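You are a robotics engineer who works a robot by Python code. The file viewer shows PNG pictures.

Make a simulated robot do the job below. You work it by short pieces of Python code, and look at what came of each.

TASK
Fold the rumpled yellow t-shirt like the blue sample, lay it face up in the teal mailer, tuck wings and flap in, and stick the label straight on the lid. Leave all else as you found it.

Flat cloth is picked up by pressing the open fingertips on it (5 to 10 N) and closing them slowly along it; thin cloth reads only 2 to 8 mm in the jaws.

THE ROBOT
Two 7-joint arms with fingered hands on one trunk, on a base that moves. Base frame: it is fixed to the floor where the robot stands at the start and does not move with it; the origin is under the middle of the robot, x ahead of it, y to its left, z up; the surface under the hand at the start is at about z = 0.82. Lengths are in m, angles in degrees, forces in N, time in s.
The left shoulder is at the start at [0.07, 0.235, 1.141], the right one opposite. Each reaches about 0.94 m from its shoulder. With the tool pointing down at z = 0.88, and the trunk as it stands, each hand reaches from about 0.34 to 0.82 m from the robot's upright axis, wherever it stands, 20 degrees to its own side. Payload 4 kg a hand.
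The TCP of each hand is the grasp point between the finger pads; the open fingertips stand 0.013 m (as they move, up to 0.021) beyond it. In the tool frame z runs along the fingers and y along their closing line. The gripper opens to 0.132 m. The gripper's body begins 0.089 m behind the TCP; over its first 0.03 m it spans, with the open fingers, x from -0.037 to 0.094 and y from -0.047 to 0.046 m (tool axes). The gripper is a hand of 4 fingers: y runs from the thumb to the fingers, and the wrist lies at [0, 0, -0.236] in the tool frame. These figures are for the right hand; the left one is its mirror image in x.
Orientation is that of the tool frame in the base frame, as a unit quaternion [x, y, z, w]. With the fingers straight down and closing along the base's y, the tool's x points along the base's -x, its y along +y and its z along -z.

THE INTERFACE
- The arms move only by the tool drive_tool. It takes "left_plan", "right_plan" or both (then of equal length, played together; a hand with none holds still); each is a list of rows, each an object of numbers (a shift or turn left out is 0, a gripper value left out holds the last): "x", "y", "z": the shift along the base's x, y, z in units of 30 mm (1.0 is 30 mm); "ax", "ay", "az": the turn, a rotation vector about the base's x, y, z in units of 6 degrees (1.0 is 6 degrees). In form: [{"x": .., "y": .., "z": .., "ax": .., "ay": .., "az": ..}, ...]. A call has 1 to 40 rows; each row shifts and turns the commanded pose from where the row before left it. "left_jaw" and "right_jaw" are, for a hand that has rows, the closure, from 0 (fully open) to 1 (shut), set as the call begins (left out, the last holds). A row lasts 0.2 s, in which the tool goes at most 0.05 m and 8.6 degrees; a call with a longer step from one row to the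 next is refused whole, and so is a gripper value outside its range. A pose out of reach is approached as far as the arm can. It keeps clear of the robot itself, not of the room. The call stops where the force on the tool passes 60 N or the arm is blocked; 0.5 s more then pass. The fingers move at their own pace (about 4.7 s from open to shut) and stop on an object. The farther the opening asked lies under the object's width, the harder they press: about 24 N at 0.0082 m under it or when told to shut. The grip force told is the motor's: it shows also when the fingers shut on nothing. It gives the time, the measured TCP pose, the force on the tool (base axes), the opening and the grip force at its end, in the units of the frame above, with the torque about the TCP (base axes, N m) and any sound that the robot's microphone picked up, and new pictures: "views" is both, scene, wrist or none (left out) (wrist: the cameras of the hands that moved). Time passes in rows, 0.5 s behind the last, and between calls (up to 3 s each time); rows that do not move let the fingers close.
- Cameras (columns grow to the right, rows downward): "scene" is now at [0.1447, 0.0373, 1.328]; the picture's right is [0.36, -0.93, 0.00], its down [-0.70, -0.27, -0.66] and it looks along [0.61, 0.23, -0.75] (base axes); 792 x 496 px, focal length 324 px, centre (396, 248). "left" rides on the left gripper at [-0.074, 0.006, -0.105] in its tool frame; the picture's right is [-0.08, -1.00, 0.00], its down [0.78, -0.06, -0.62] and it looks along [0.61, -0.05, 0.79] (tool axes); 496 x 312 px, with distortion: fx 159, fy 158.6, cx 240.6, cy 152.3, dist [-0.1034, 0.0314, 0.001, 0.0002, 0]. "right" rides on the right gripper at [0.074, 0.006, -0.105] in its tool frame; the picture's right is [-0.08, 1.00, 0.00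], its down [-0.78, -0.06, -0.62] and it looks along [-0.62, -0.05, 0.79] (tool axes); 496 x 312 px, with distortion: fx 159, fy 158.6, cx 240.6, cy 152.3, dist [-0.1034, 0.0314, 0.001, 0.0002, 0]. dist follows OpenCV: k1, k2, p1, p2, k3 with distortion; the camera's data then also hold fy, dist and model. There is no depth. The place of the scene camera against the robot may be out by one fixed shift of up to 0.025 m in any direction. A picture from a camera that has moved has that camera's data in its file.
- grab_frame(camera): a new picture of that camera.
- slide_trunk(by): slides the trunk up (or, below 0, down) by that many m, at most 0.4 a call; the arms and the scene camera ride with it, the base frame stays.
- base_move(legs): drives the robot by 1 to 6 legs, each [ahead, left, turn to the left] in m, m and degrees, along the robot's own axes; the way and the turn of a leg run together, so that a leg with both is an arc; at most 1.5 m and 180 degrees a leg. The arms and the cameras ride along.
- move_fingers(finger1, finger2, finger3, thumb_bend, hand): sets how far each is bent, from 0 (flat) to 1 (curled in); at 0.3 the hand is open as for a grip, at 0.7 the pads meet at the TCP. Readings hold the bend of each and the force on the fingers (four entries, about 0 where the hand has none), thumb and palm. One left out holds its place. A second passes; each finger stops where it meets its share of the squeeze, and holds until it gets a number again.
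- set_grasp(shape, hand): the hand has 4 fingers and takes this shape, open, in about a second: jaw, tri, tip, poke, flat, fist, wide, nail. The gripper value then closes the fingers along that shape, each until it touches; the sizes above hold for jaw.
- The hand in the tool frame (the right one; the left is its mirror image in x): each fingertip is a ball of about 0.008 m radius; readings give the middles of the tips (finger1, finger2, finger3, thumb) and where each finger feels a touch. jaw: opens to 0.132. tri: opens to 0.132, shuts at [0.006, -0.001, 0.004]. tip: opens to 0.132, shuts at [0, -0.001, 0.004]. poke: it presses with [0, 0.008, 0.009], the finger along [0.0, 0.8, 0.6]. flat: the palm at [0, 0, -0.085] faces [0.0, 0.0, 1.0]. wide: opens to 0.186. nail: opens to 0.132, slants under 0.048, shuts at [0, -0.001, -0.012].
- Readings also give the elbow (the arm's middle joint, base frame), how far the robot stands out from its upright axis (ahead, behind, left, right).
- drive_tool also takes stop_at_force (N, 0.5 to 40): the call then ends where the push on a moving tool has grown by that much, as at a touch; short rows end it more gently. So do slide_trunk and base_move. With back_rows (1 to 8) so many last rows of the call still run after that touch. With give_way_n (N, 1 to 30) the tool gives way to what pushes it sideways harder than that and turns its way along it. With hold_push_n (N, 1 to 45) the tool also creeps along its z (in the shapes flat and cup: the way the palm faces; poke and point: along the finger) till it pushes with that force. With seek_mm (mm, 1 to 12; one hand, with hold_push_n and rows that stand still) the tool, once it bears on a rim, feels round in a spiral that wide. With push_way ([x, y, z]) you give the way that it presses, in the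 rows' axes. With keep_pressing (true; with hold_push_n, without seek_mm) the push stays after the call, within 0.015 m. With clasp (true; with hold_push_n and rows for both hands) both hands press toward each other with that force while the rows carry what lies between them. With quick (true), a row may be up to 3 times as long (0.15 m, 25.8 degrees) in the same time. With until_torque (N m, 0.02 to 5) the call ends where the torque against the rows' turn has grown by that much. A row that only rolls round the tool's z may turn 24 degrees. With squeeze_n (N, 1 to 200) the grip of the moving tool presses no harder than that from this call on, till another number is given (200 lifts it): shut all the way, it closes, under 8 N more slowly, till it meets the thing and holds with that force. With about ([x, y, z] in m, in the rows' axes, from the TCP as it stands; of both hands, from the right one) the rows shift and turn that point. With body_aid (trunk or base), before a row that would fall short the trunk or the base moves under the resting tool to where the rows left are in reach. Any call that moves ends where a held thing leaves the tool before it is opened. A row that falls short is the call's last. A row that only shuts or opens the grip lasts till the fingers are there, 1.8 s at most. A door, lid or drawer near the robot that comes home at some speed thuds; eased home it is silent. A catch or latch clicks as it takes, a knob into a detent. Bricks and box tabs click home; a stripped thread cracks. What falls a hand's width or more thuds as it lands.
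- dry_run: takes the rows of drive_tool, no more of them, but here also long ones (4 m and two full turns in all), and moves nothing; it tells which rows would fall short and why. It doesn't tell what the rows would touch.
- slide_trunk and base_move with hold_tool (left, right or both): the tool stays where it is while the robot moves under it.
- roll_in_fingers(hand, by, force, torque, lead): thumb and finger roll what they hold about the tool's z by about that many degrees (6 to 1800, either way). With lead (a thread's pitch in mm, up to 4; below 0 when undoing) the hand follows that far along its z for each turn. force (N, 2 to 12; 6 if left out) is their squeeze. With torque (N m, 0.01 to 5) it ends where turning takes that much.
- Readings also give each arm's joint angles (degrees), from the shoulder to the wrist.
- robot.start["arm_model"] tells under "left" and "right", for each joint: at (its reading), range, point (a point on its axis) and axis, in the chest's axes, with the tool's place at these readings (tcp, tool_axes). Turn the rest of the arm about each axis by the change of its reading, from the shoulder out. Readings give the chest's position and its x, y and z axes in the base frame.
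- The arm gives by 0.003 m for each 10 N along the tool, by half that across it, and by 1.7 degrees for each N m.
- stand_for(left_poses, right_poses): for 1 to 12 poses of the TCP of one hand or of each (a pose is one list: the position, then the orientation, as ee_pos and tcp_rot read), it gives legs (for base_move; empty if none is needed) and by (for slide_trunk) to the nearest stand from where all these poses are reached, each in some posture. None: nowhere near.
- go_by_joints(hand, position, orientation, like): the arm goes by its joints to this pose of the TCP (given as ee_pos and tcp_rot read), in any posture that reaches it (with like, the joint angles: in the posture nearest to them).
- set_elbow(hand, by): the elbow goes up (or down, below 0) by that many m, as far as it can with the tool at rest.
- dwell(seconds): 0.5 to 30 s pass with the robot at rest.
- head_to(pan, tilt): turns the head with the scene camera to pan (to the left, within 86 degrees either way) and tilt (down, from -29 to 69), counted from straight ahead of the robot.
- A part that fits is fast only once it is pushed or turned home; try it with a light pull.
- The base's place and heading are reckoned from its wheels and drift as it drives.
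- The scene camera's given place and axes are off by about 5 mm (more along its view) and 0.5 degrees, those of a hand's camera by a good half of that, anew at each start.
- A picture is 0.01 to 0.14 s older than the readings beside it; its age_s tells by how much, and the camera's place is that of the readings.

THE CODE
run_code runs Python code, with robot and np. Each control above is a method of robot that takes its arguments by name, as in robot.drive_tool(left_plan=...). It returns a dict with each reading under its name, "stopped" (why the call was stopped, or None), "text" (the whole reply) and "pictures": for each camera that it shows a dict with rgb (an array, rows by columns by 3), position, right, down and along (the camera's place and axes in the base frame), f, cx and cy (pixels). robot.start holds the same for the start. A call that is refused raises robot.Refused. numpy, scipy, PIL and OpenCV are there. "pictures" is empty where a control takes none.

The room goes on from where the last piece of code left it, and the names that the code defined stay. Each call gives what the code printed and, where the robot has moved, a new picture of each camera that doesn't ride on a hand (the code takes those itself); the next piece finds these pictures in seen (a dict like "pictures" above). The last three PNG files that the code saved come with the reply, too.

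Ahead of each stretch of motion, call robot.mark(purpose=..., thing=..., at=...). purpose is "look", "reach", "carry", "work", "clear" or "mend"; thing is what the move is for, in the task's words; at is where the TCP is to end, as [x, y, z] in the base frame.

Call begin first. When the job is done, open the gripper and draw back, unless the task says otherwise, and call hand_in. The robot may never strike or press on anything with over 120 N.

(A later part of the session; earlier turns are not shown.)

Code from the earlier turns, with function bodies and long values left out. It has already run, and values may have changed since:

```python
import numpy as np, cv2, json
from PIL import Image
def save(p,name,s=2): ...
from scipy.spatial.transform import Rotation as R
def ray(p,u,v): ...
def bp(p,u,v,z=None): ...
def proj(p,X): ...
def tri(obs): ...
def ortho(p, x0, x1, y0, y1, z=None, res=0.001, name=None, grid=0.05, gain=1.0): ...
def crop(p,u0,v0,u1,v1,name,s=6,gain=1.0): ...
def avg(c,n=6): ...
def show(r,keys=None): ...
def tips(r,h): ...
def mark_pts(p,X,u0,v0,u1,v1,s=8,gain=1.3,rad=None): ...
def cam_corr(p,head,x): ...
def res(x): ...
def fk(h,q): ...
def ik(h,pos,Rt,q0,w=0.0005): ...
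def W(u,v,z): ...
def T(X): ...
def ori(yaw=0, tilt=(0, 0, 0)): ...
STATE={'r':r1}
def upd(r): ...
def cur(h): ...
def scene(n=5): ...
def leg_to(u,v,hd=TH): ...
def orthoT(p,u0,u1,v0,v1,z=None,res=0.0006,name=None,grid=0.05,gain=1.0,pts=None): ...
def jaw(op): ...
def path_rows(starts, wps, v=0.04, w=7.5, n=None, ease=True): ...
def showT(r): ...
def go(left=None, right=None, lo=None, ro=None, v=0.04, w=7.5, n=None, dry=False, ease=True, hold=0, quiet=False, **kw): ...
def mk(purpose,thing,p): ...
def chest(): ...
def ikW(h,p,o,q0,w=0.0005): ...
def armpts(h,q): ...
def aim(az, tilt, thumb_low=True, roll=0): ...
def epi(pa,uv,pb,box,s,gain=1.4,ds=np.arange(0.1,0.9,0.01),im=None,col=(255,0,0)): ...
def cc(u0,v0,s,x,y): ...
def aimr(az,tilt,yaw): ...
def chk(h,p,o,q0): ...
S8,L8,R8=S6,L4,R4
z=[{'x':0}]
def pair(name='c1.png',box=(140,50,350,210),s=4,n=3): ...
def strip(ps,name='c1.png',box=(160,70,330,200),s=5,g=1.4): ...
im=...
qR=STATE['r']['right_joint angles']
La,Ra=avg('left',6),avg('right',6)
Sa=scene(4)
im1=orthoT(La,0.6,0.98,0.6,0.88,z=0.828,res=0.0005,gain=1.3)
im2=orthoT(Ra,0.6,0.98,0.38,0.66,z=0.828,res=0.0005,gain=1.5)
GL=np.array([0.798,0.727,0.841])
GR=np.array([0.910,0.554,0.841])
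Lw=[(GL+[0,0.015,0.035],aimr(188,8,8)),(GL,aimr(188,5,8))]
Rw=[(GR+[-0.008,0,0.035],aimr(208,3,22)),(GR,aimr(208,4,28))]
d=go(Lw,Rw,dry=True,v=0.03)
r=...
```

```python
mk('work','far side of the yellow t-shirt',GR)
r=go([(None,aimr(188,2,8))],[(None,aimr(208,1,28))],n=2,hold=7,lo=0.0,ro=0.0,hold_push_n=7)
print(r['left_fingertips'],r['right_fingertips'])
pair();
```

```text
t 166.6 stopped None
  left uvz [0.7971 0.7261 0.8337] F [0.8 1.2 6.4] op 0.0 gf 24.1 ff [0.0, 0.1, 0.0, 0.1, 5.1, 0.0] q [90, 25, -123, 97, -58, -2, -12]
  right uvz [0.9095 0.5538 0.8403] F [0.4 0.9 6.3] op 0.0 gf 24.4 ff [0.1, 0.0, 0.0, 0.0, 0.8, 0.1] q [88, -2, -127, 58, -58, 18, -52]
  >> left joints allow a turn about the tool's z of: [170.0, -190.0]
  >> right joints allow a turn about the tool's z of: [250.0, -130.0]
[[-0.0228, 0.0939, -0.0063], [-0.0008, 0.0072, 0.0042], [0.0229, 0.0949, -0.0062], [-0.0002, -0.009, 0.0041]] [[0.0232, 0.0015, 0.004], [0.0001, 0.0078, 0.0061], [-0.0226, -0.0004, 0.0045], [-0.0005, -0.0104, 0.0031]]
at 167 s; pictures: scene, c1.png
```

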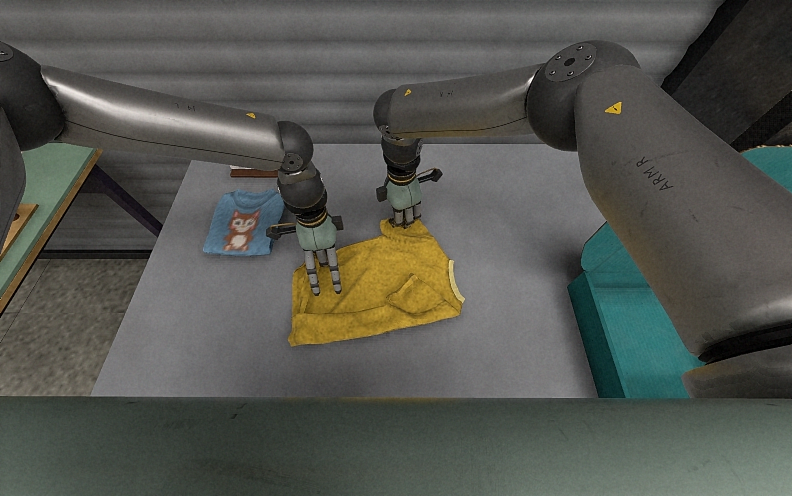

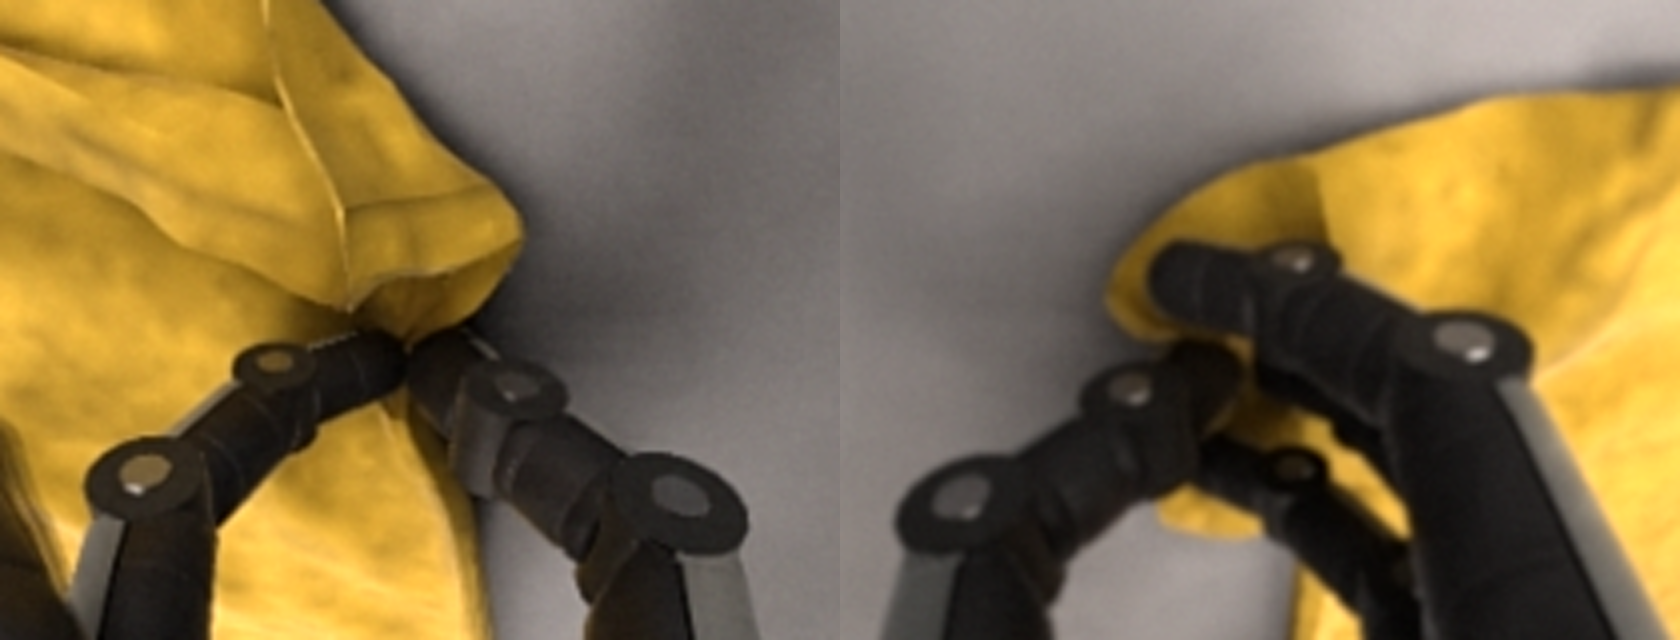

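```python
Sa=scene(4); orthoT(Sa,0.53,0.98,0.35,0.85,z=0.828,name='o.png',gain=1.2,res=0.0005)
go([((0.789,0.725,0.858),ori(8))],[((0.895,0.552,0.875),ori(24))],v=0.012)
r=STATE['r']; print(r['left_fingertips'],r['right_fingertips'])
pair(box=(120,20,370,230));
```

```text
t 168.6 stopped None
  left uvz [0.7882 0.7244 0.8552] F [ 0.9  0.3 -0.5] op 0.0 gf 24.2 ff [0.1, 0.0, 0.0, 0.0, 0.0, 0.1] q [92, 28, -122, 102, -59, -4, -9]
  right uvz [0.894  0.5517 0.8724] F [-0.4 -0.1 -0.2] op 0.0 gf 23.6 ff [0.0, 0.0, 0.0, 0.0, 0.0, 0.1] q [92, 4, -122, 70, -60, 12, -44]
  >> left joints allow a turn about the tool's z of: [170.0, -190.0]
  >> right joints allow a turn about the tool's z of: [230.0, -140.0]
[[-0.0227, 0.0771, 0.0044], [-0.0008, 0.0072, 0.0042], [0.023, 0.0811, 0.0027], [-0.0002, -0.009, 0.0041]] [[0.0229, -0.0083, 0.0004], [-0.0002, 0.0128, 0.0082], [-0.0233, -0.0113, -0.001], [0.0001, -0.0013, 0.0016]]
at 169 s; pictures: scene, o.png, c1.png
```

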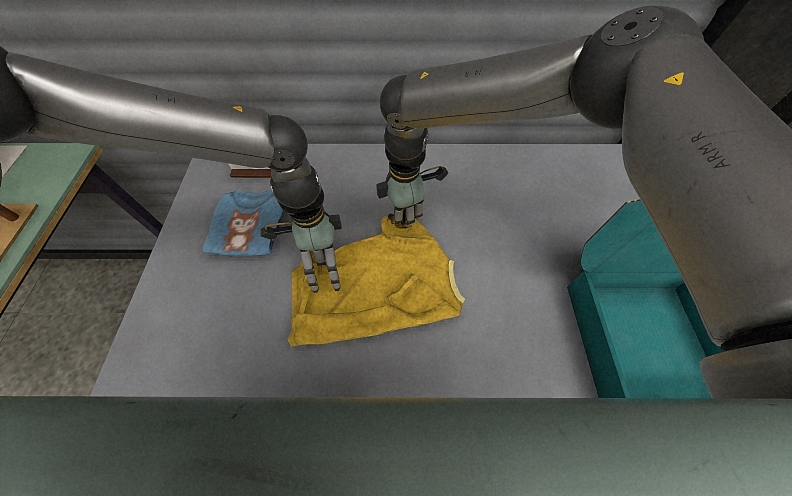

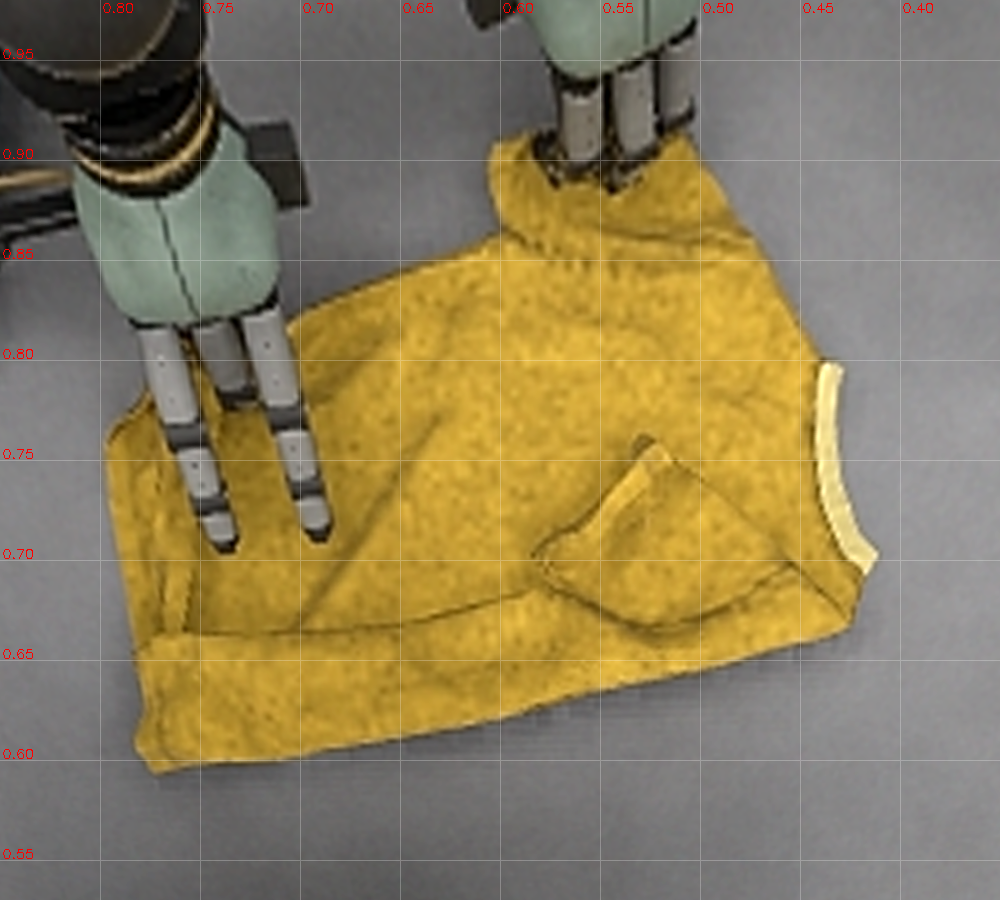

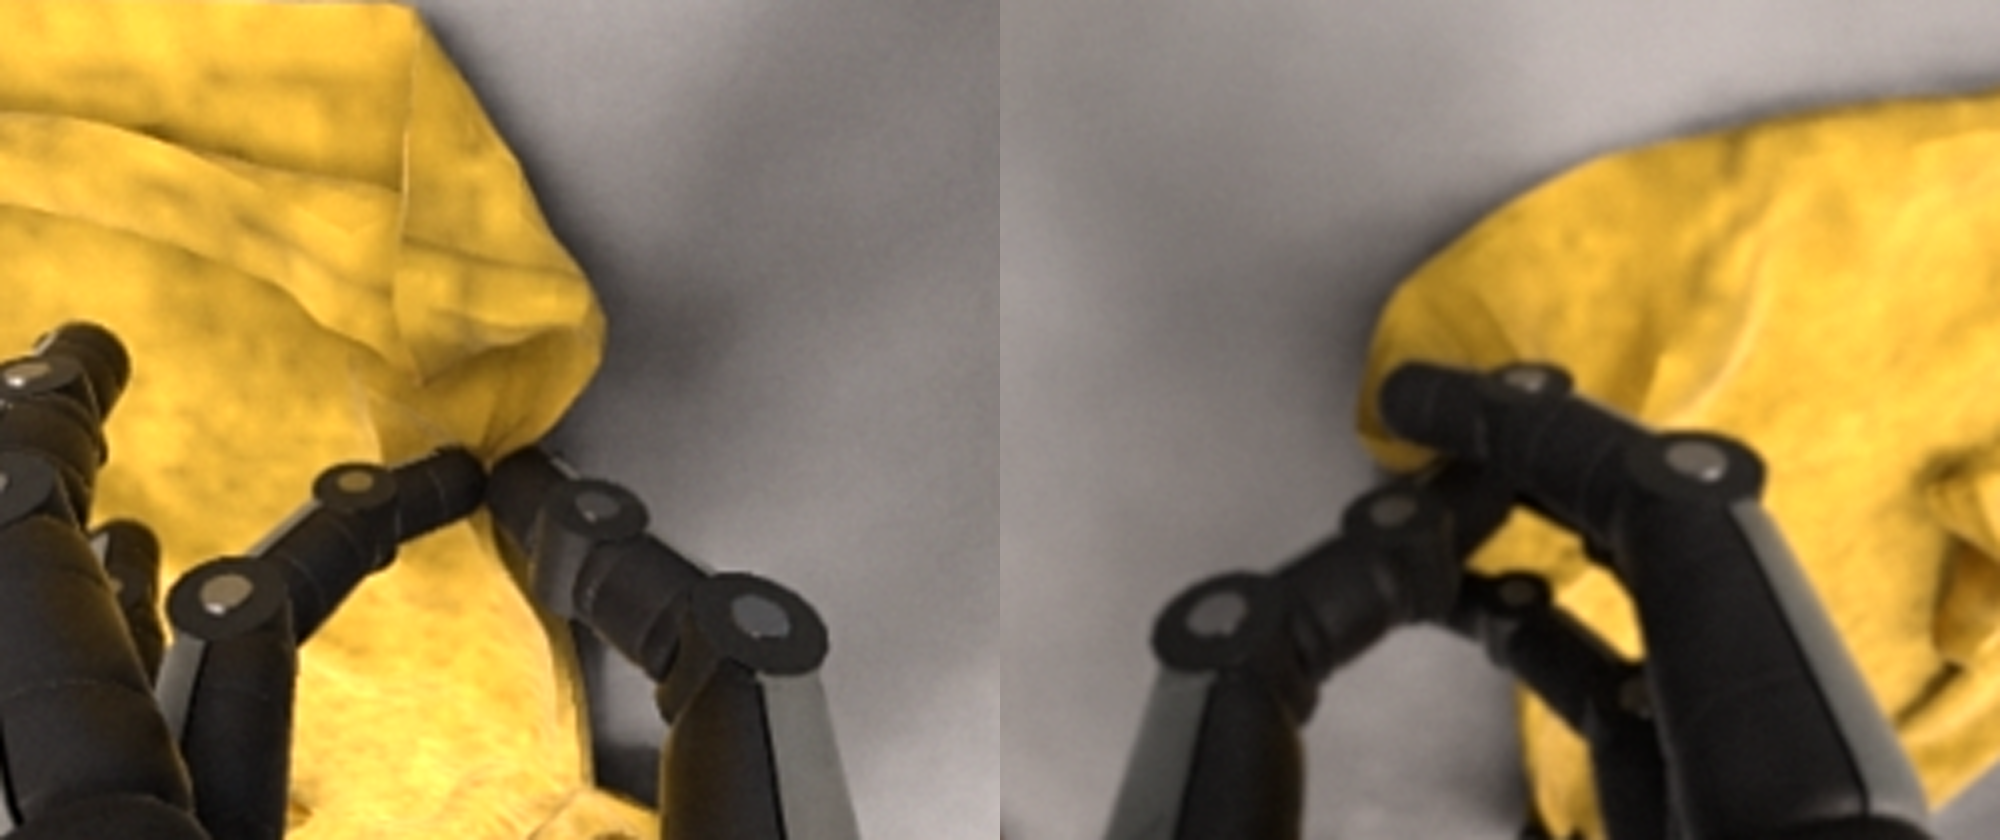

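```python
Lw=[((0.774,0.721,0.866),ori(10)),((0.758,0.718,0.868),ori(11)),((0.744,0.715,0.861),ori(12)),((0.735,0.713,0.851),ori(12))]
Rw=[((0.855,0.543,0.915),aimr(12,5,18)),((0.79,0.529,0.92),aimr(12,12,10)),((0.745,0.52,0.892),aimr(12,19,3)),((0.726,0.515,0.864),aimr(12,25,-2))]
d=go(Lw,Rw,dry=True,v=0.02,w=5)
if 'short' not in d['text']:
    mk('work','far side of the yellow t-shirt',Rw[-1][0])
    go(Lw,Rw,v=0.02,w=5)
    La,Ra=pair(box=(100,20,390,250),s=3); Sa=scene(4); orthoT(Sa,0.53,0.98,0.35,0.85,z=0.83,name='o.png',gain=1.2,res=0.0005)
    im1=orthoT(La,0.55,0.9,0.55,0.85,z=0.83,res=0.0005,gain=1.3); im2=orthoT(Ra,0.55,0.9,0.38,0.68,z=0.83,res=0.0005,gain=1.5)
    Image.fromarray(np.hstack([im1,im2])).save('c2.png')
```

```text
14 rows: every row is in reach
left fingertips at the last pose, as now bent (base frame): [[0.571, 0.789, 0.846], [0.644, 0.789, 0.846], [0.584, 0.745, 0.846], [0.66, 0.794, 0.847]]
right fingertips at the last pose, as now bent (base frame): [[0.674, 0.57, 0.865], [0.656, 0.593, 0.851], [0.672, 0.616, 0.871], [0.666, 0.593, 0.863]]
t 175.6 stopped None
  left uvz [0.7353 0.713  0.851 ] F [0.2 0.2 0.1] op 0.0 gf 23.3 ff [0.1, 0.0, 0.1, 0.0, 0.0, 0.0] q [90, 28, -121, 112, -60, -12, 2]
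  right uvz [0.7259 0.5148 0.864 ] F [-0.1  0.1 -0.2] op 0.0 gf 24.6 ff [0.0, 0.1, 0.0, 0.0, 0.0, 0.1] q [87, 17, -124, 124, -62, -47, 15]
  >> left joints allow a turn about the tool's z of: [180.0, -170.0]
  >> right joints allow a turn about the tool's z of: [170.0, -200.0]
at 176 s; pictures: scene, c1.png, o.png, c2.png
```

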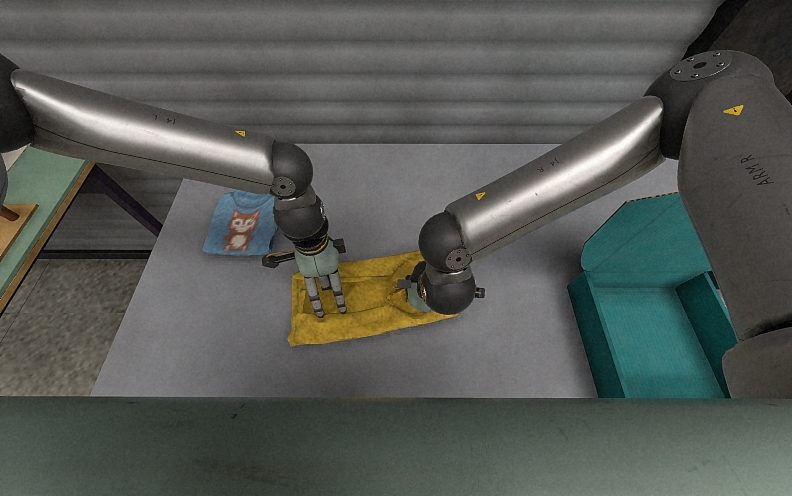

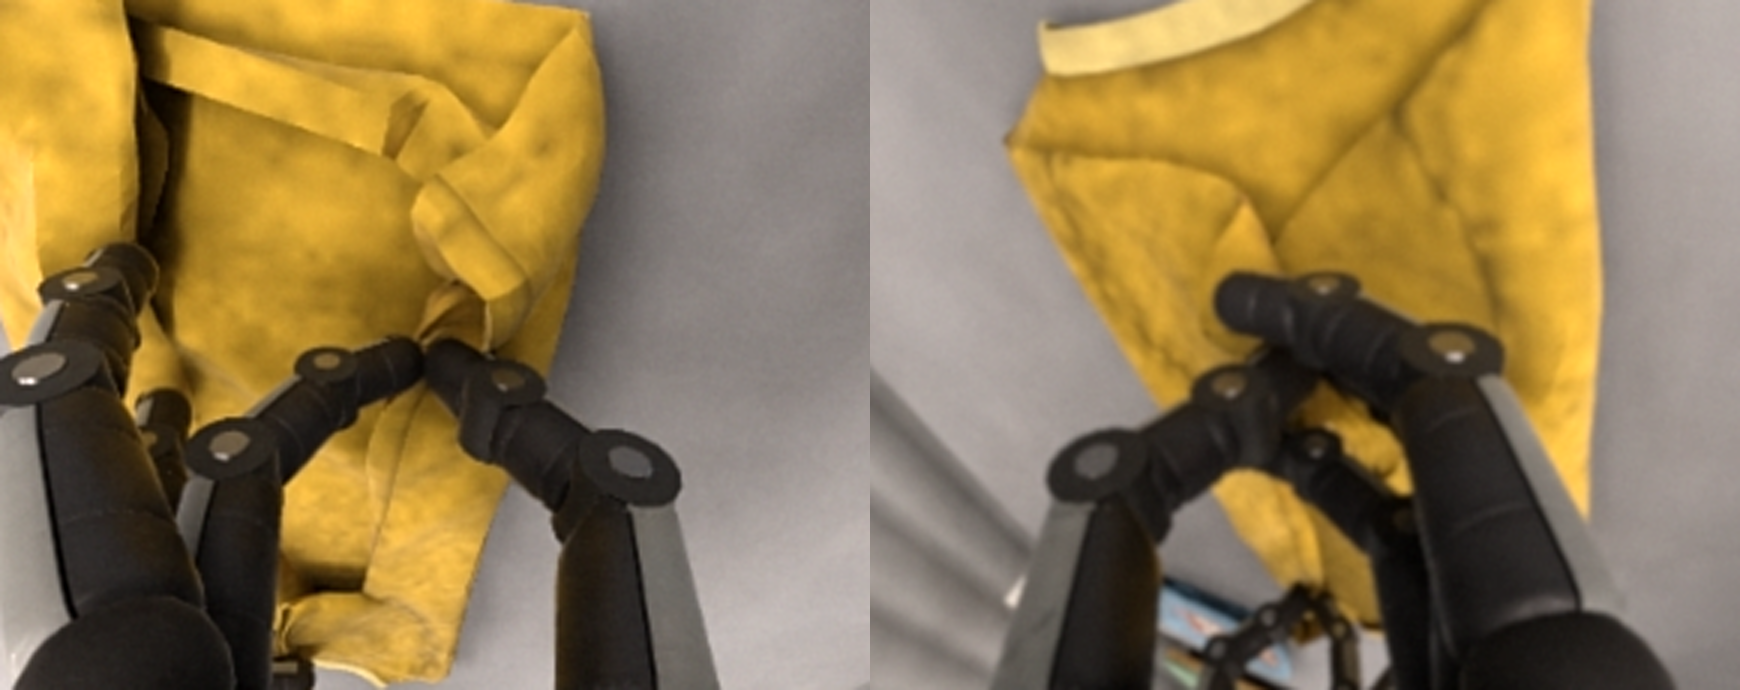

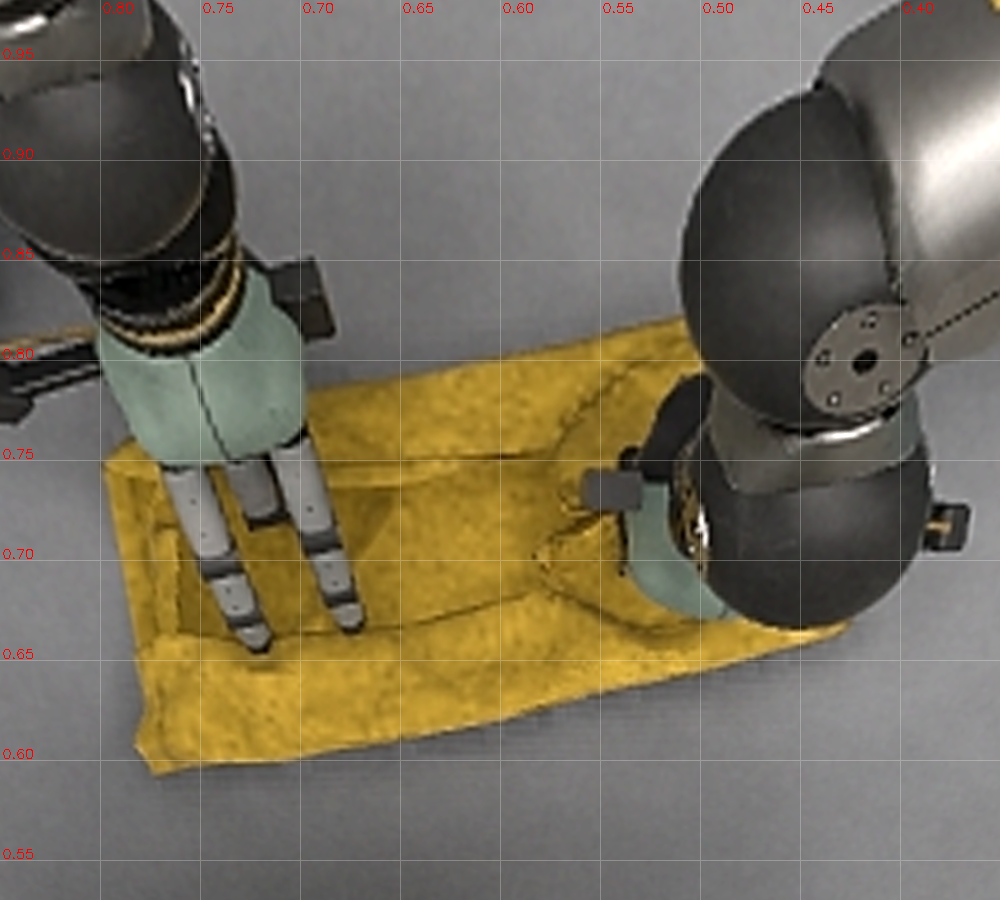

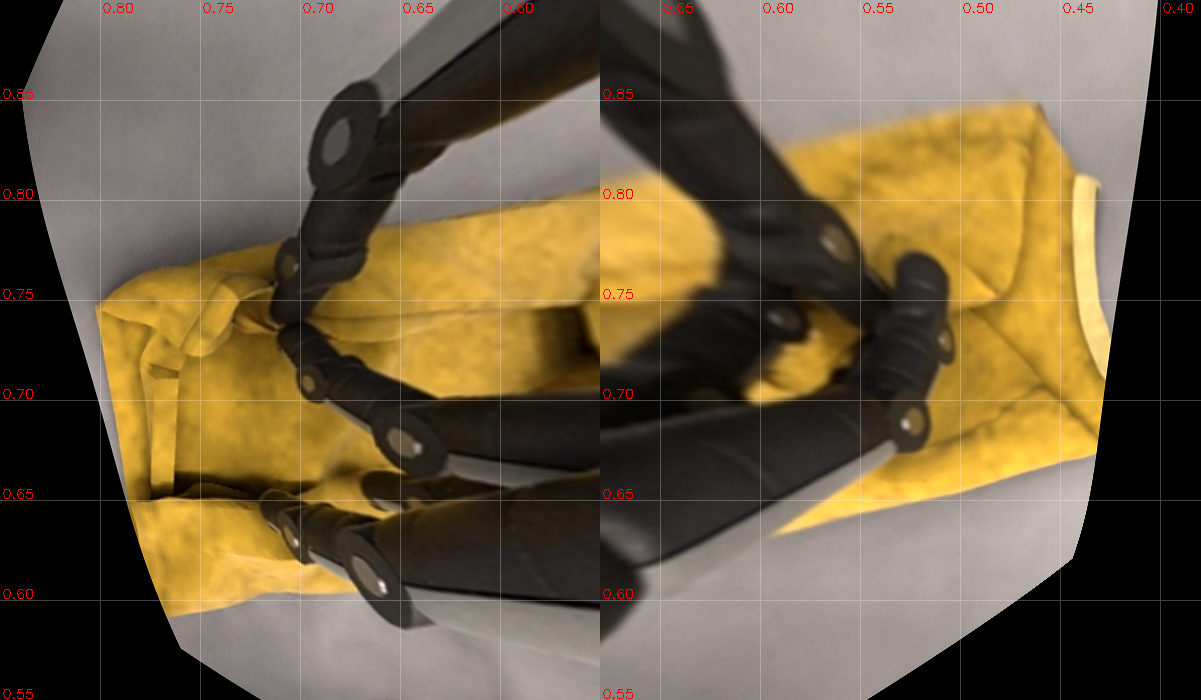

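```python
mk('work','far side of the yellow t-shirt',(0.718,0.513,0.856))
go([((0.712,0.709,0.848),aimr(192,8,12))],[((0.718,0.513,0.857),None)],v=0.008,quiet=True)
mk('clear','yellow t-shirt',(0.70,0.48,0.92))
go([((0.708,0.708,0.852),None)],[((0.714,0.512,0.862),None)],n=3,hold=2,lo=0.02,ro=0.028,quiet=True)
go([((0.700,0.707,0.868),aimr(192,8,12)),((0.69,0.72,0.91),aimr(192,4,12)),((0.66,0.80,0.96),ori(12))],[((0.704,0.51,0.878),aimr(12,20,0)),((0.71,0.49,0.92),aimr(12,10,8)),((0.80,0.40,0.95),ori(30))],v=0.03)
La,Ra=pair(box=(100,20,390,250),s=3); Sa=scene(6); orthoT(Sa,0.53,0.93,0.35,0.85,z=0.83,name='o.png',gain=1.2,res=0.0004);
```

```text
t 180.9 stopped None
  left uvz [0.66   0.8005 0.9599] F [0.5 0.1 0.2] op 0.0219 gf 0.1 ff [0.1, 0.1, 0.1, 0.0, 0.1, 0.1] q [105, 50, -120, 138, -70, -7, 6]
  right uvz [0.7993 0.3994 0.9504] F [ 0.1 -0.2 -0.1] op 0.0281 gf 0.2 ff [0.0, 0.0, 0.1, 0.0, 0.1, 0.0] q [104, 35, -120, 110, -65, 3, -46]
  >> left joints allow a turn about the tool's z of: [180.0, -160.0]
  >> right joints allow a turn about the tool's z of: [220.0, -130.0]
at 181 s; pictures: scene, c1.png, o.png
```

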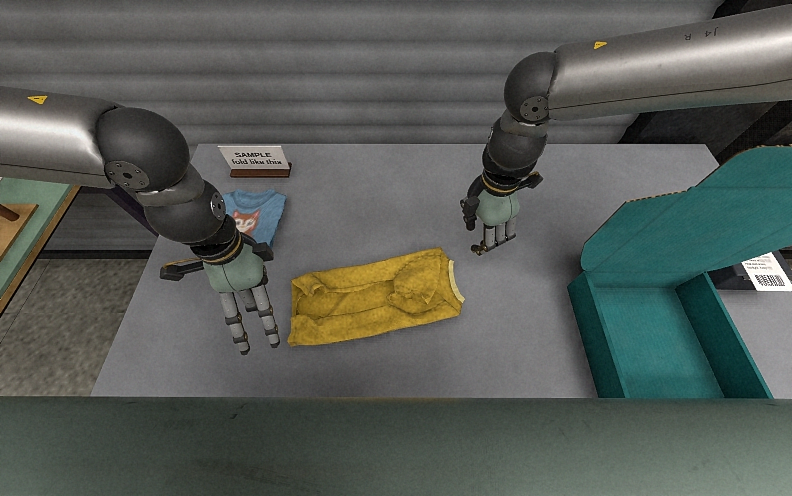

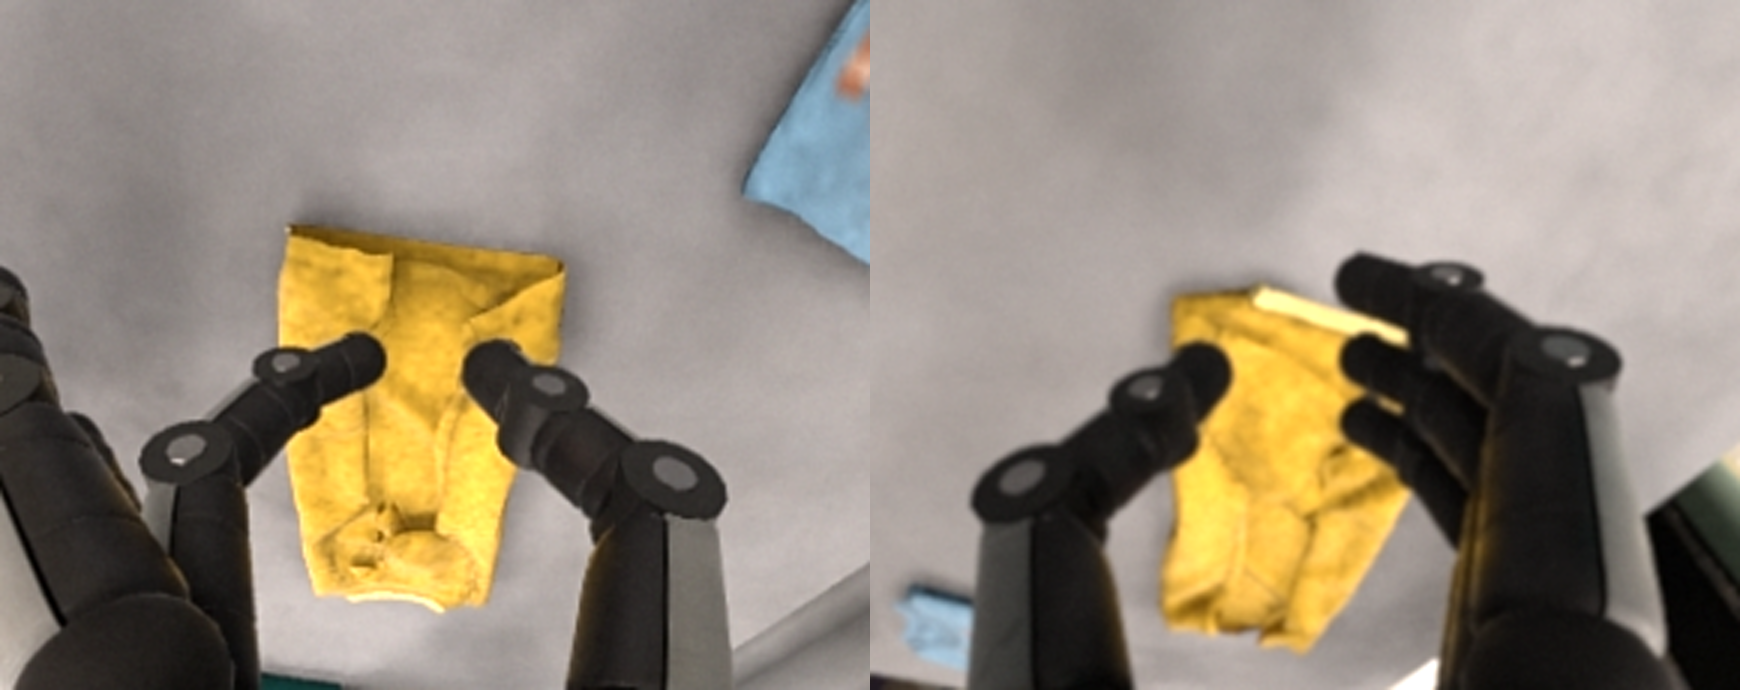

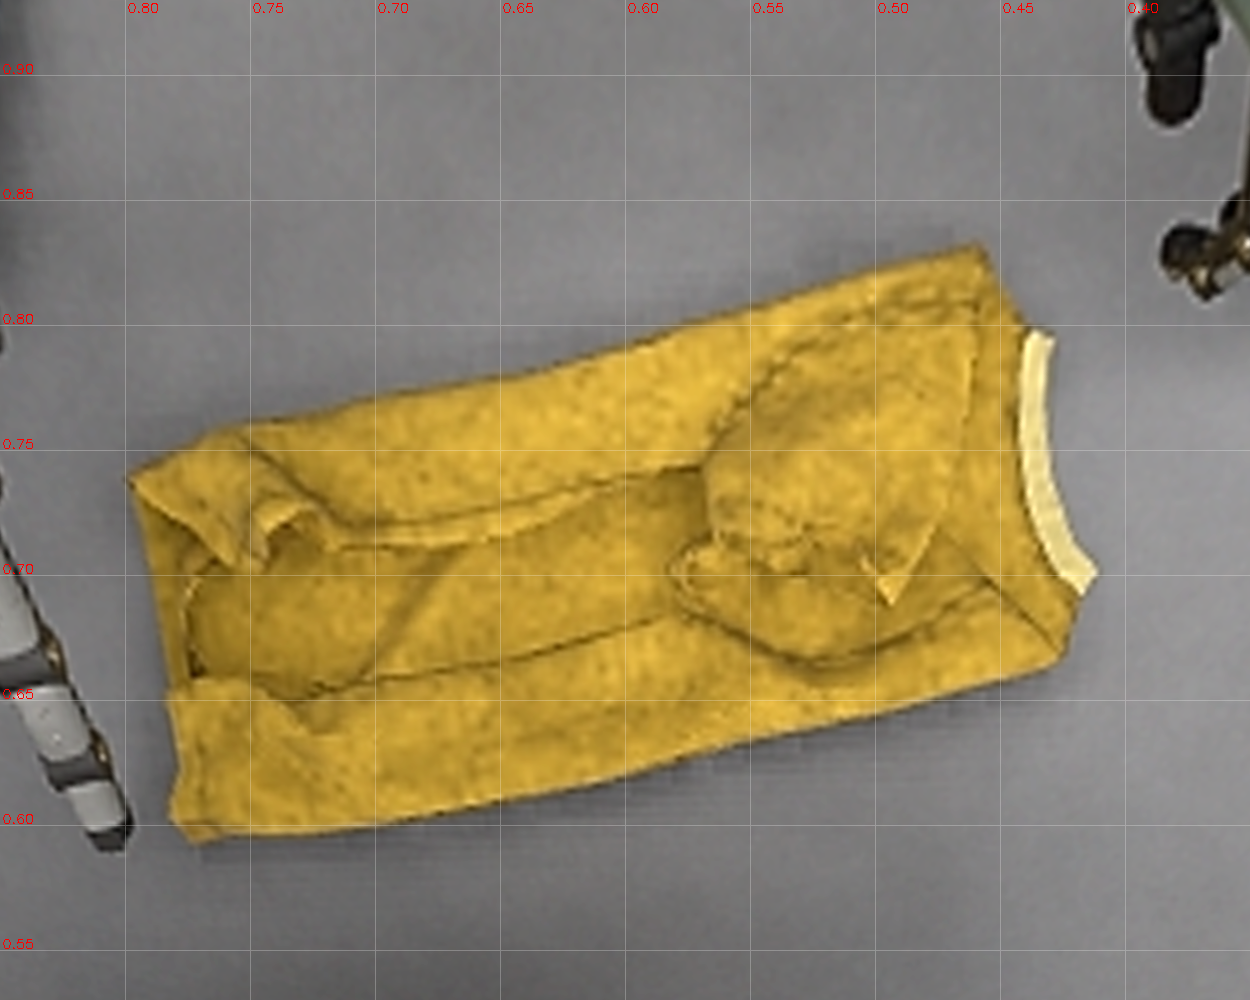

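```python
H0=np.array([0.594,0.773]); av=np.array([0.21,-0.978]); bv=np.array([0.978,0.21])
def st(s,t,z_): 
    p=H0+s*av+t*bv; return np.array([p[0],p[1],z_])
def tl(yaw,fwd=0,side=0):
    # fwd>0: fingertips lean away from the thumb side (thumb low); side: lean toward yaw-90
    a=np.radians(yaw); th=np.array([np.cos(a),np.sin(a),0]); sd=np.array([np.sin(a),-np.cos(a),0])
    d=-th*fwd+sd*side
    return ori(yaw,np.array([d[1],-d[0],0]))
oL=tl(102,3,14); oR=tl(102,3,-3)
print(T(oL.apply([0,0,1])),T(oR.apply([0,0,1])))
GL=st(0.012,0.023,0.846); GR=st(0.012,0.126,0.848); print(GL,GR)
Lw=[((0.635,0.785,0.92),tl(60,2,5)),(GL+[0,0,0.03],oL),(GL,oL)]
Rw=[((0.76,0.62,0.945),tl(70,0,0)),(GR+[0,-0.005,0.04],oR),(GR,oR)]
go(Lw,Rw,dry=True)
qL=[100,20,-120,120,-60,-10,90]; qR=[90,-10,-120,80,-60,0,-100]
for s_,zz in ((0.012,0.84),(0.17,0.96),(0.335,0.86)):
    chk('left',st(s_,0.025,zz).round(3),oL,qL); chk('right',st(s_,0.13,zz).round(3),oR,qR)
```

```text
[ 0.2473 -0.0004 -0.9689] [-0.0403 -0.062  -0.9973]
[0.619  0.7661 0.846 ] [0.7197 0.7877 0.848 ]
16 rows: right hand would fall short: row 14, 15, 16 (row 14: joint 2, 5 at its end (1 is at the shoulder); short by 0.021 m and 5.0 degrees; no clear posture reaches the last pose from here; it does with the base 0.0 m ahead and 0.1 to the left; it does with the tool turned by [14.0, 5.0, -1.0] degrees about the base axes; with body_aid the robot looks for a place from which the rows are in reach)
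left fingertips at the last pose, as now bent (base frame): [[0.537, 0.726, 0.857], [0.536, 0.813, 0.842], [0.579, 0.741, 0.866], [0.524, 0.849, 0.842]]
right fingertips at the last pose, as now bent (base frame): [[0.656, 0.85, 0.843], [0.634, 0.843, 0.844], [0.613, 0.835, 0.845], [0.62, 0.886, 0.842]]
left [0.621 0.767 0.84 ] [  87.   35. -136.  137.  -55.  -49.  103.] 0.0 0.0 elbow [0.68 0.99 1.29] wrist [0.56 0.77 1.07]
right [0.724 0.789 0.84 ] [  65.  -20.  -91.   57.  -81.  -22. -117.] 0.013 6.2 elbow [0.67 0.49 1.19] wrist [0.73 0.77 1.08]
left [0.654 0.612 0.96 ] [ 104.    5. -115.  135.  -71.  -18.  139.] 0.0 0.0 elbow [0.72 0.81 1.4 ] wrist [0.6  0.61 1.19]
right [0.757 0.634 0.96 ] [ 101.   -3. -112.   92.  -70.   13.  -97.] 0.0 0.0 elbow [0.73 0.39 1.38] wrist [0.77 0.65 1.2 ]
left [0.689 0.451 0.86 ] [  87.  -17. -117.   95.  -70.  -19.  124.] 0.0 0.0 elbow [0.71 0.68 1.29] wrist [0.63 0.45 1.09]
right [0.791 0.473 0.86 ] [  96.   15. -127.   97.  -58.    3. -111.] 0.0 0.0 elbow [0.73 0.27 1.34] wrist [0.8  0.49 1.1 ]
at 181 s; pictures: scene
```

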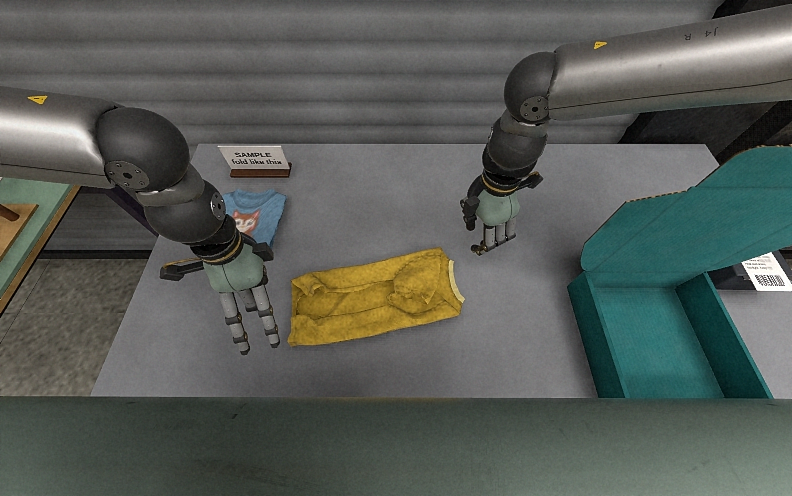

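```python
def chk2(h,p,o,q0,du,dv,dh):
    c,A=chest(); c2=c+W(du,dv,0); A2=R.from_euler('z',dh,degrees=True).as_matrix()@A
    q,e,a=ik(h,A2.T@(W(*p)-c2),A2.T@o.as_matrix(),np.array(q0,float)); return (q.round().astype(int).tolist(),round(e,3))
for du,dv,dh in [(0,0.07,0),(-0.03,0.06,0),(-0.04,0.03,6),(-0.05,0.0,12)]:
    print(du,dv,dh)
    print('  R0',chk2('right',st(0.012,0.126,0.838),tl(102,3,-3),qR,du,dv,dh),' L0',chk2('left',st(0.012,0.023,0.838),tl(102,3,14),qL,du,dv,dh))
    print('  R1',chk2('right',st(0.335,0.134,0.86),tl(102,0,-12),qR,du,dv,dh),' L1',chk2('left',st(0.335,0.03,0.86),tl(102,5,5),qL,du,dv,dh))
```

```text
0 0.07 0
  R0 ([84, -20, -119, 71, -66, 6, -99], np.float64(0.0))  L0 ([85, 16, -132, 133, -65, -45, 125], np.float64(0.0))
  R1 ([96, 22, -130, 91, -59, 15, -124], np.float64(0.0))  L1 ([82, -20, -111, 79, -68, -11, 111], np.float64(0.0))
-0.03 0.06 0
  R0 ([75, -20, -106, 56, -78, -5, -114], np.float64(0.0))  L0 ([87, 22, -131, 130, -61, -42, 115], np.float64(0.0))
  R1 ([95, 18, -130, 83, -59, 19, -127], np.float64(0.0))  L1 ([85, -19, -115, 78, -63, -6, 109], np.float64(0.0))
-0.04 0.03 6
  R0 ([82, -20, -117, 58, -69, 8, -105], np.float64(0.0))  L0 ([88, 24, -130, 127, -56, -39, 102], np.float64(0.0))
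  R1 ([95, 23, -130, 86, -59, 18, -123], np.float64(0.0))  L1 ([83, -20, -112, 76, -65, -8, 102], np.float64(0.0))
-0.05 0.0 12
  R0 ([85, -19, -122, 57, -65, 14, -100], np.float64(0.0))  L0 ([90, 24, -130, 123, -52, -35, 91], np.float64(0.0))
  R1 ([95, 27, -129, 88, -59, 16, -120], np.float64(0.0))  L1 ([77, -20, -106, 73, -71, -13, 92], np.float64(0.0))
at 181 s; pictures: none, as the robot has not moved
```

```python
mk('reach','hem of the yellow t-shirt',GR)
r=upd(robot.base_move(legs=[leg_to(0.31,0.652,6.6)])); print(T(r['chest position']),r['robot x, y, heading'])
Sa=scene(6); orthoT(Sa,0.53,0.93,0.35,0.85,z=0.83,name='o.png',gain=1.2,res=0.0005)
Lw=[((0.635,0.81,0.92),tl(60,2,5)),(GL+[0,0,0.03],oL)]
Rw=[((0.76,0.66,0.945),tl(70,0,0)),(GR+[0,-0.003,0.03],oR)]
d=go(Lw,Rw,dry=True)
if 'short' not in d['text']:
    go(Lw,Rw,lo=0.03,ro=0.03)
    La,Ra=pair(box=(100,20,390,250),s=3)
    im1=orthoT(La,0.55,0.82,0.66,0.86,z=0.828,res=0.0004,gain=1.3); im2=orthoT(Ra,0.55,0.82,0.66,0.86,z=0.828,res=0.0004,gain=1.5)
    Image.fromarray(np.hstack([im1,im2])).save('c2.png')
```

```text
[0.3166 0.6587 1.3233] [0.2304, 0.6884, 6.9]
15 rows: left hand would fall short: row 14 (row 14: the arm would meet the other arm; short by 0.004 m and 3.0 degrees; another posture of the arm reaches the last pose; with body_aid the robot looks for a place from which the rows are in reach)
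left fingertips at the last pose, as now bent (base frame): [[0.537, 0.725, 0.887], [0.536, 0.812, 0.872], [0.579, 0.74, 0.897], [0.524, 0.848, 0.873]]
right fingertips at the last pose, as now bent (base frame): [[0.657, 0.845, 0.872], [0.635, 0.838, 0.874], [0.613, 0.831, 0.875], [0.621, 0.882, 0.872]]
at 183 s; pictures: scene, o.png
```

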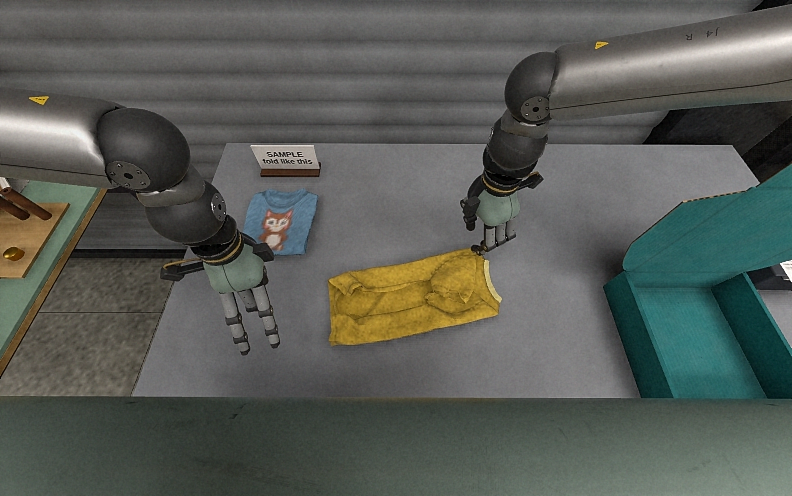

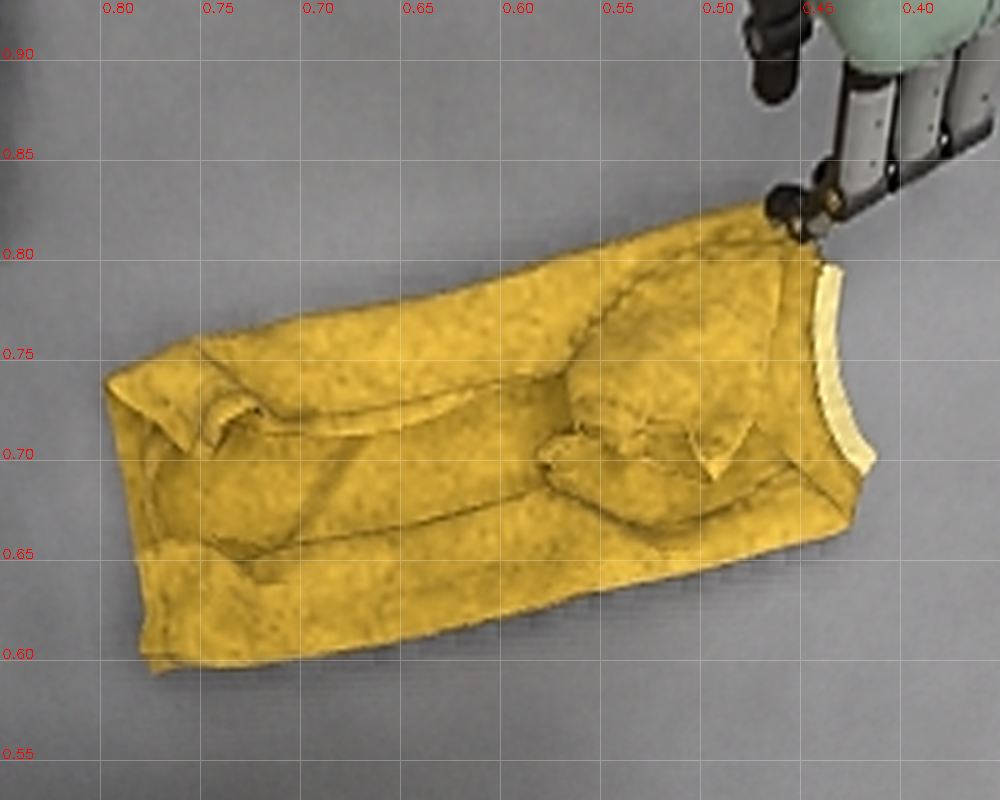

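```python
oL=tl(102,3,19); oR=tl(102,3,-4)
GL=st(0.012,0.019,0.846); GR=st(0.012,0.130,0.848)
Lw=[((0.625,0.80,0.91),tl(70,2,12)),(GL+[0,0,0.03],oL)]
Rw=[((0.77,0.66,0.945),tl(70,0,-2)),(GR+[0,-0.003,0.03],oR)]
arc=[(0.03,0.88),(0.10,0.945),(0.19,0.96),(0.28,0.92),(0.335,0.862)]
def foldwp():
    L=[];Rr=[]
    for i,(s_,z_) in enumerate(arc):
        f=(i+1)/len(arc)
        L.append((st(s_,0.019+0.007*f,z_),tl(102,3+4*f,19-10*f))); Rr.append((st(s_,0.130+0.007*f,z_+0.002),tl(102,3-3*f,-4-11*f)))
    return L,Rr
Lf,Rf=foldwp()
d=go(Lw+[(GL,oL)]+Lf,Rw+[(GR,oR)]+Rf,dry=True,v=0.047,w=8.3)
```

```text
24 rows: left hand would fall short: row 13 (row 13: the arm would meet the other arm; short by 0.008 m and 4.0 degrees; another posture of the arm reaches the last pose; with body_aid the robot looks for a place from which the rows are in reach)
left fingertips at the last pose, as now bent (base frame): [[0.642, 0.421, 0.882], [0.642, 0.506, 0.859], [0.685, 0.436, 0.888], [0.63, 0.542, 0.857]]
right fingertips at the last pose, as now bent (base frame): [[0.768, 0.545, 0.853], [0.747, 0.538, 0.859], [0.726, 0.531, 0.865], [0.733, 0.582, 0.86]]
at 183 s; pictures: scene
```

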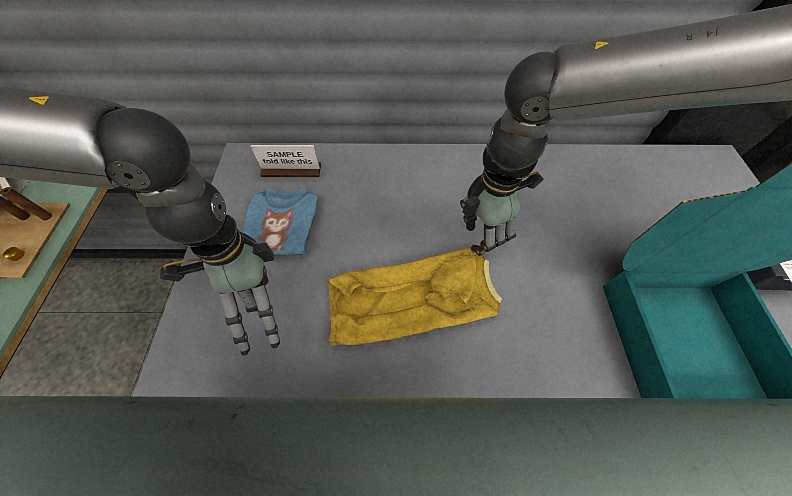

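```python
for sl,sr,yl in [(19,-4,102),(22,-6,102),(19,-4,92),(24,-2,102)]:
    oL=tl(yl,3,sl); oR=tl(102,3,sr)
    Lw=[((0.625,0.80,0.91),tl(70,2,12)),(GL+[0,0,0.03],oL),(GL-[0,0,0.01],oL)]
    Rw=[((0.77,0.66,0.945),tl(70,0,-2)),(GR+[0,-0.003,0.03],oR),(GR-[0,0,0.008],oR)]
    rows=path_rows({h:cur(h) for h in ('left','right')},{'left':[(W(*p),o) for p,o in Lw],'right':[(W(*p),o) for p,o in Rw]},0.035,7)
    r=robot.dry_run(left_plan=rows['left']+z*2,right_plan=rows['right']+z*2); print(sl,sr,yl,len(rows['left']),r['text'].split('left fingertips')[0])
```

```text
19 -4 102 17 every row is in reach

22 -6 102 18 every row is in reach

19 -4 92 17 left hand would fall short: row 15 (row 15: the arm would meet the other arm; short by 0.011 m and 4.0 degrees; another posture of the arm reaches the last pose; with body_aid the robot looks for a place from which the rows are in reach)

24 -2 102 18 left hand would fall short: row 15 (row 15: the arm would meet the other arm; short by 0.005 m and 4.0 degrees; another posture of the arm reaches the last pose; with body_aid the robot looks for a place from which the rows are in reach)
at 183 s; pictures: scene
```

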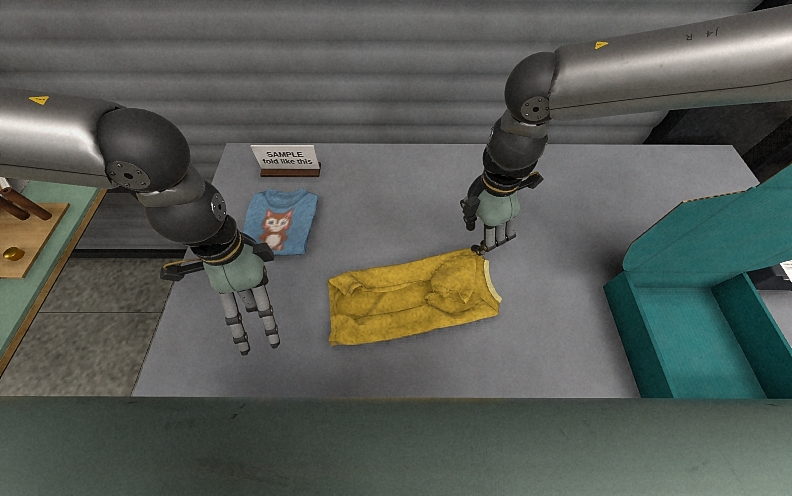

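```python
oL=tl(102,3,20); oR=tl(102,3,-6)
Lw=[((0.625,0.80,0.91),tl(70,2,12)),(GL+[0,0,0.02],oL)]
Rw=[((0.77,0.66,0.945),tl(70,0,-3)),(GR+[0,-0.002,0.02],oR)]
d=go(Lw,Rw,dry=True,v=0.035,w=7)
if 'short' not in d['text']:
    mk('reach','hem of the yellow t-shirt',GR)
    go(Lw,Rw,lo=0.03,ro=0.03,v=0.035,w=7)
    La,Ra=pair(box=(100,20,390,250),s=3)
    im1=orthoT(La,0.55,0.82,0.66,0.86,z=0.828,res=0.0004,gain=1.3,pts=T(tips(STATE['r'],'left'))); im2=orthoT(Ra,0.55,0.82,0.66,0.86,z=0.828,res=0.0004,gain=1.5,pts=T(tips(STATE['r'],'right')))
    Image.fromarray(np.hstack([im1,im2])).save('c2.png')
```

```text
16 rows: every row is in reach
left fingertips at the last pose, as now bent (base frame): [[0.532, 0.723, 0.874], [0.533, 0.811, 0.862], [0.574, 0.738, 0.888], [0.521, 0.847, 0.862]]
right fingertips at the last pose, as now bent (base frame): [[0.66, 0.847, 0.861], [0.639, 0.84, 0.864], [0.617, 0.833, 0.866], [0.624, 0.884, 0.862]]
t 187.2 stopped None
  left uvz [0.6146 0.7643 0.8658] F [ 0.6  0.2 -0.4] op 0.0313 gf 0.0 ff [0.0, 0.0, 0.1, 0.0, 0.0, 0.1] q [92, -2, -135, 137, -73, -44, 151]
  right uvz [0.7236 0.7857 0.8678] F [-0.2  0.1 -0.1] op 0.0294 gf 0.0 ff [0.0, 0.0, 0.1, 0.0, 0.0, 0.0] q [90, -18, -119, 75, -66, 13, -98]
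  >> left joints allow a turn about the tool's z of: [320.0, -10.0]
  >> right joints allow a turn about the tool's z of: [280.0, -70.0]
at 187 s; pictures: scene, c1.png, c2.png
```

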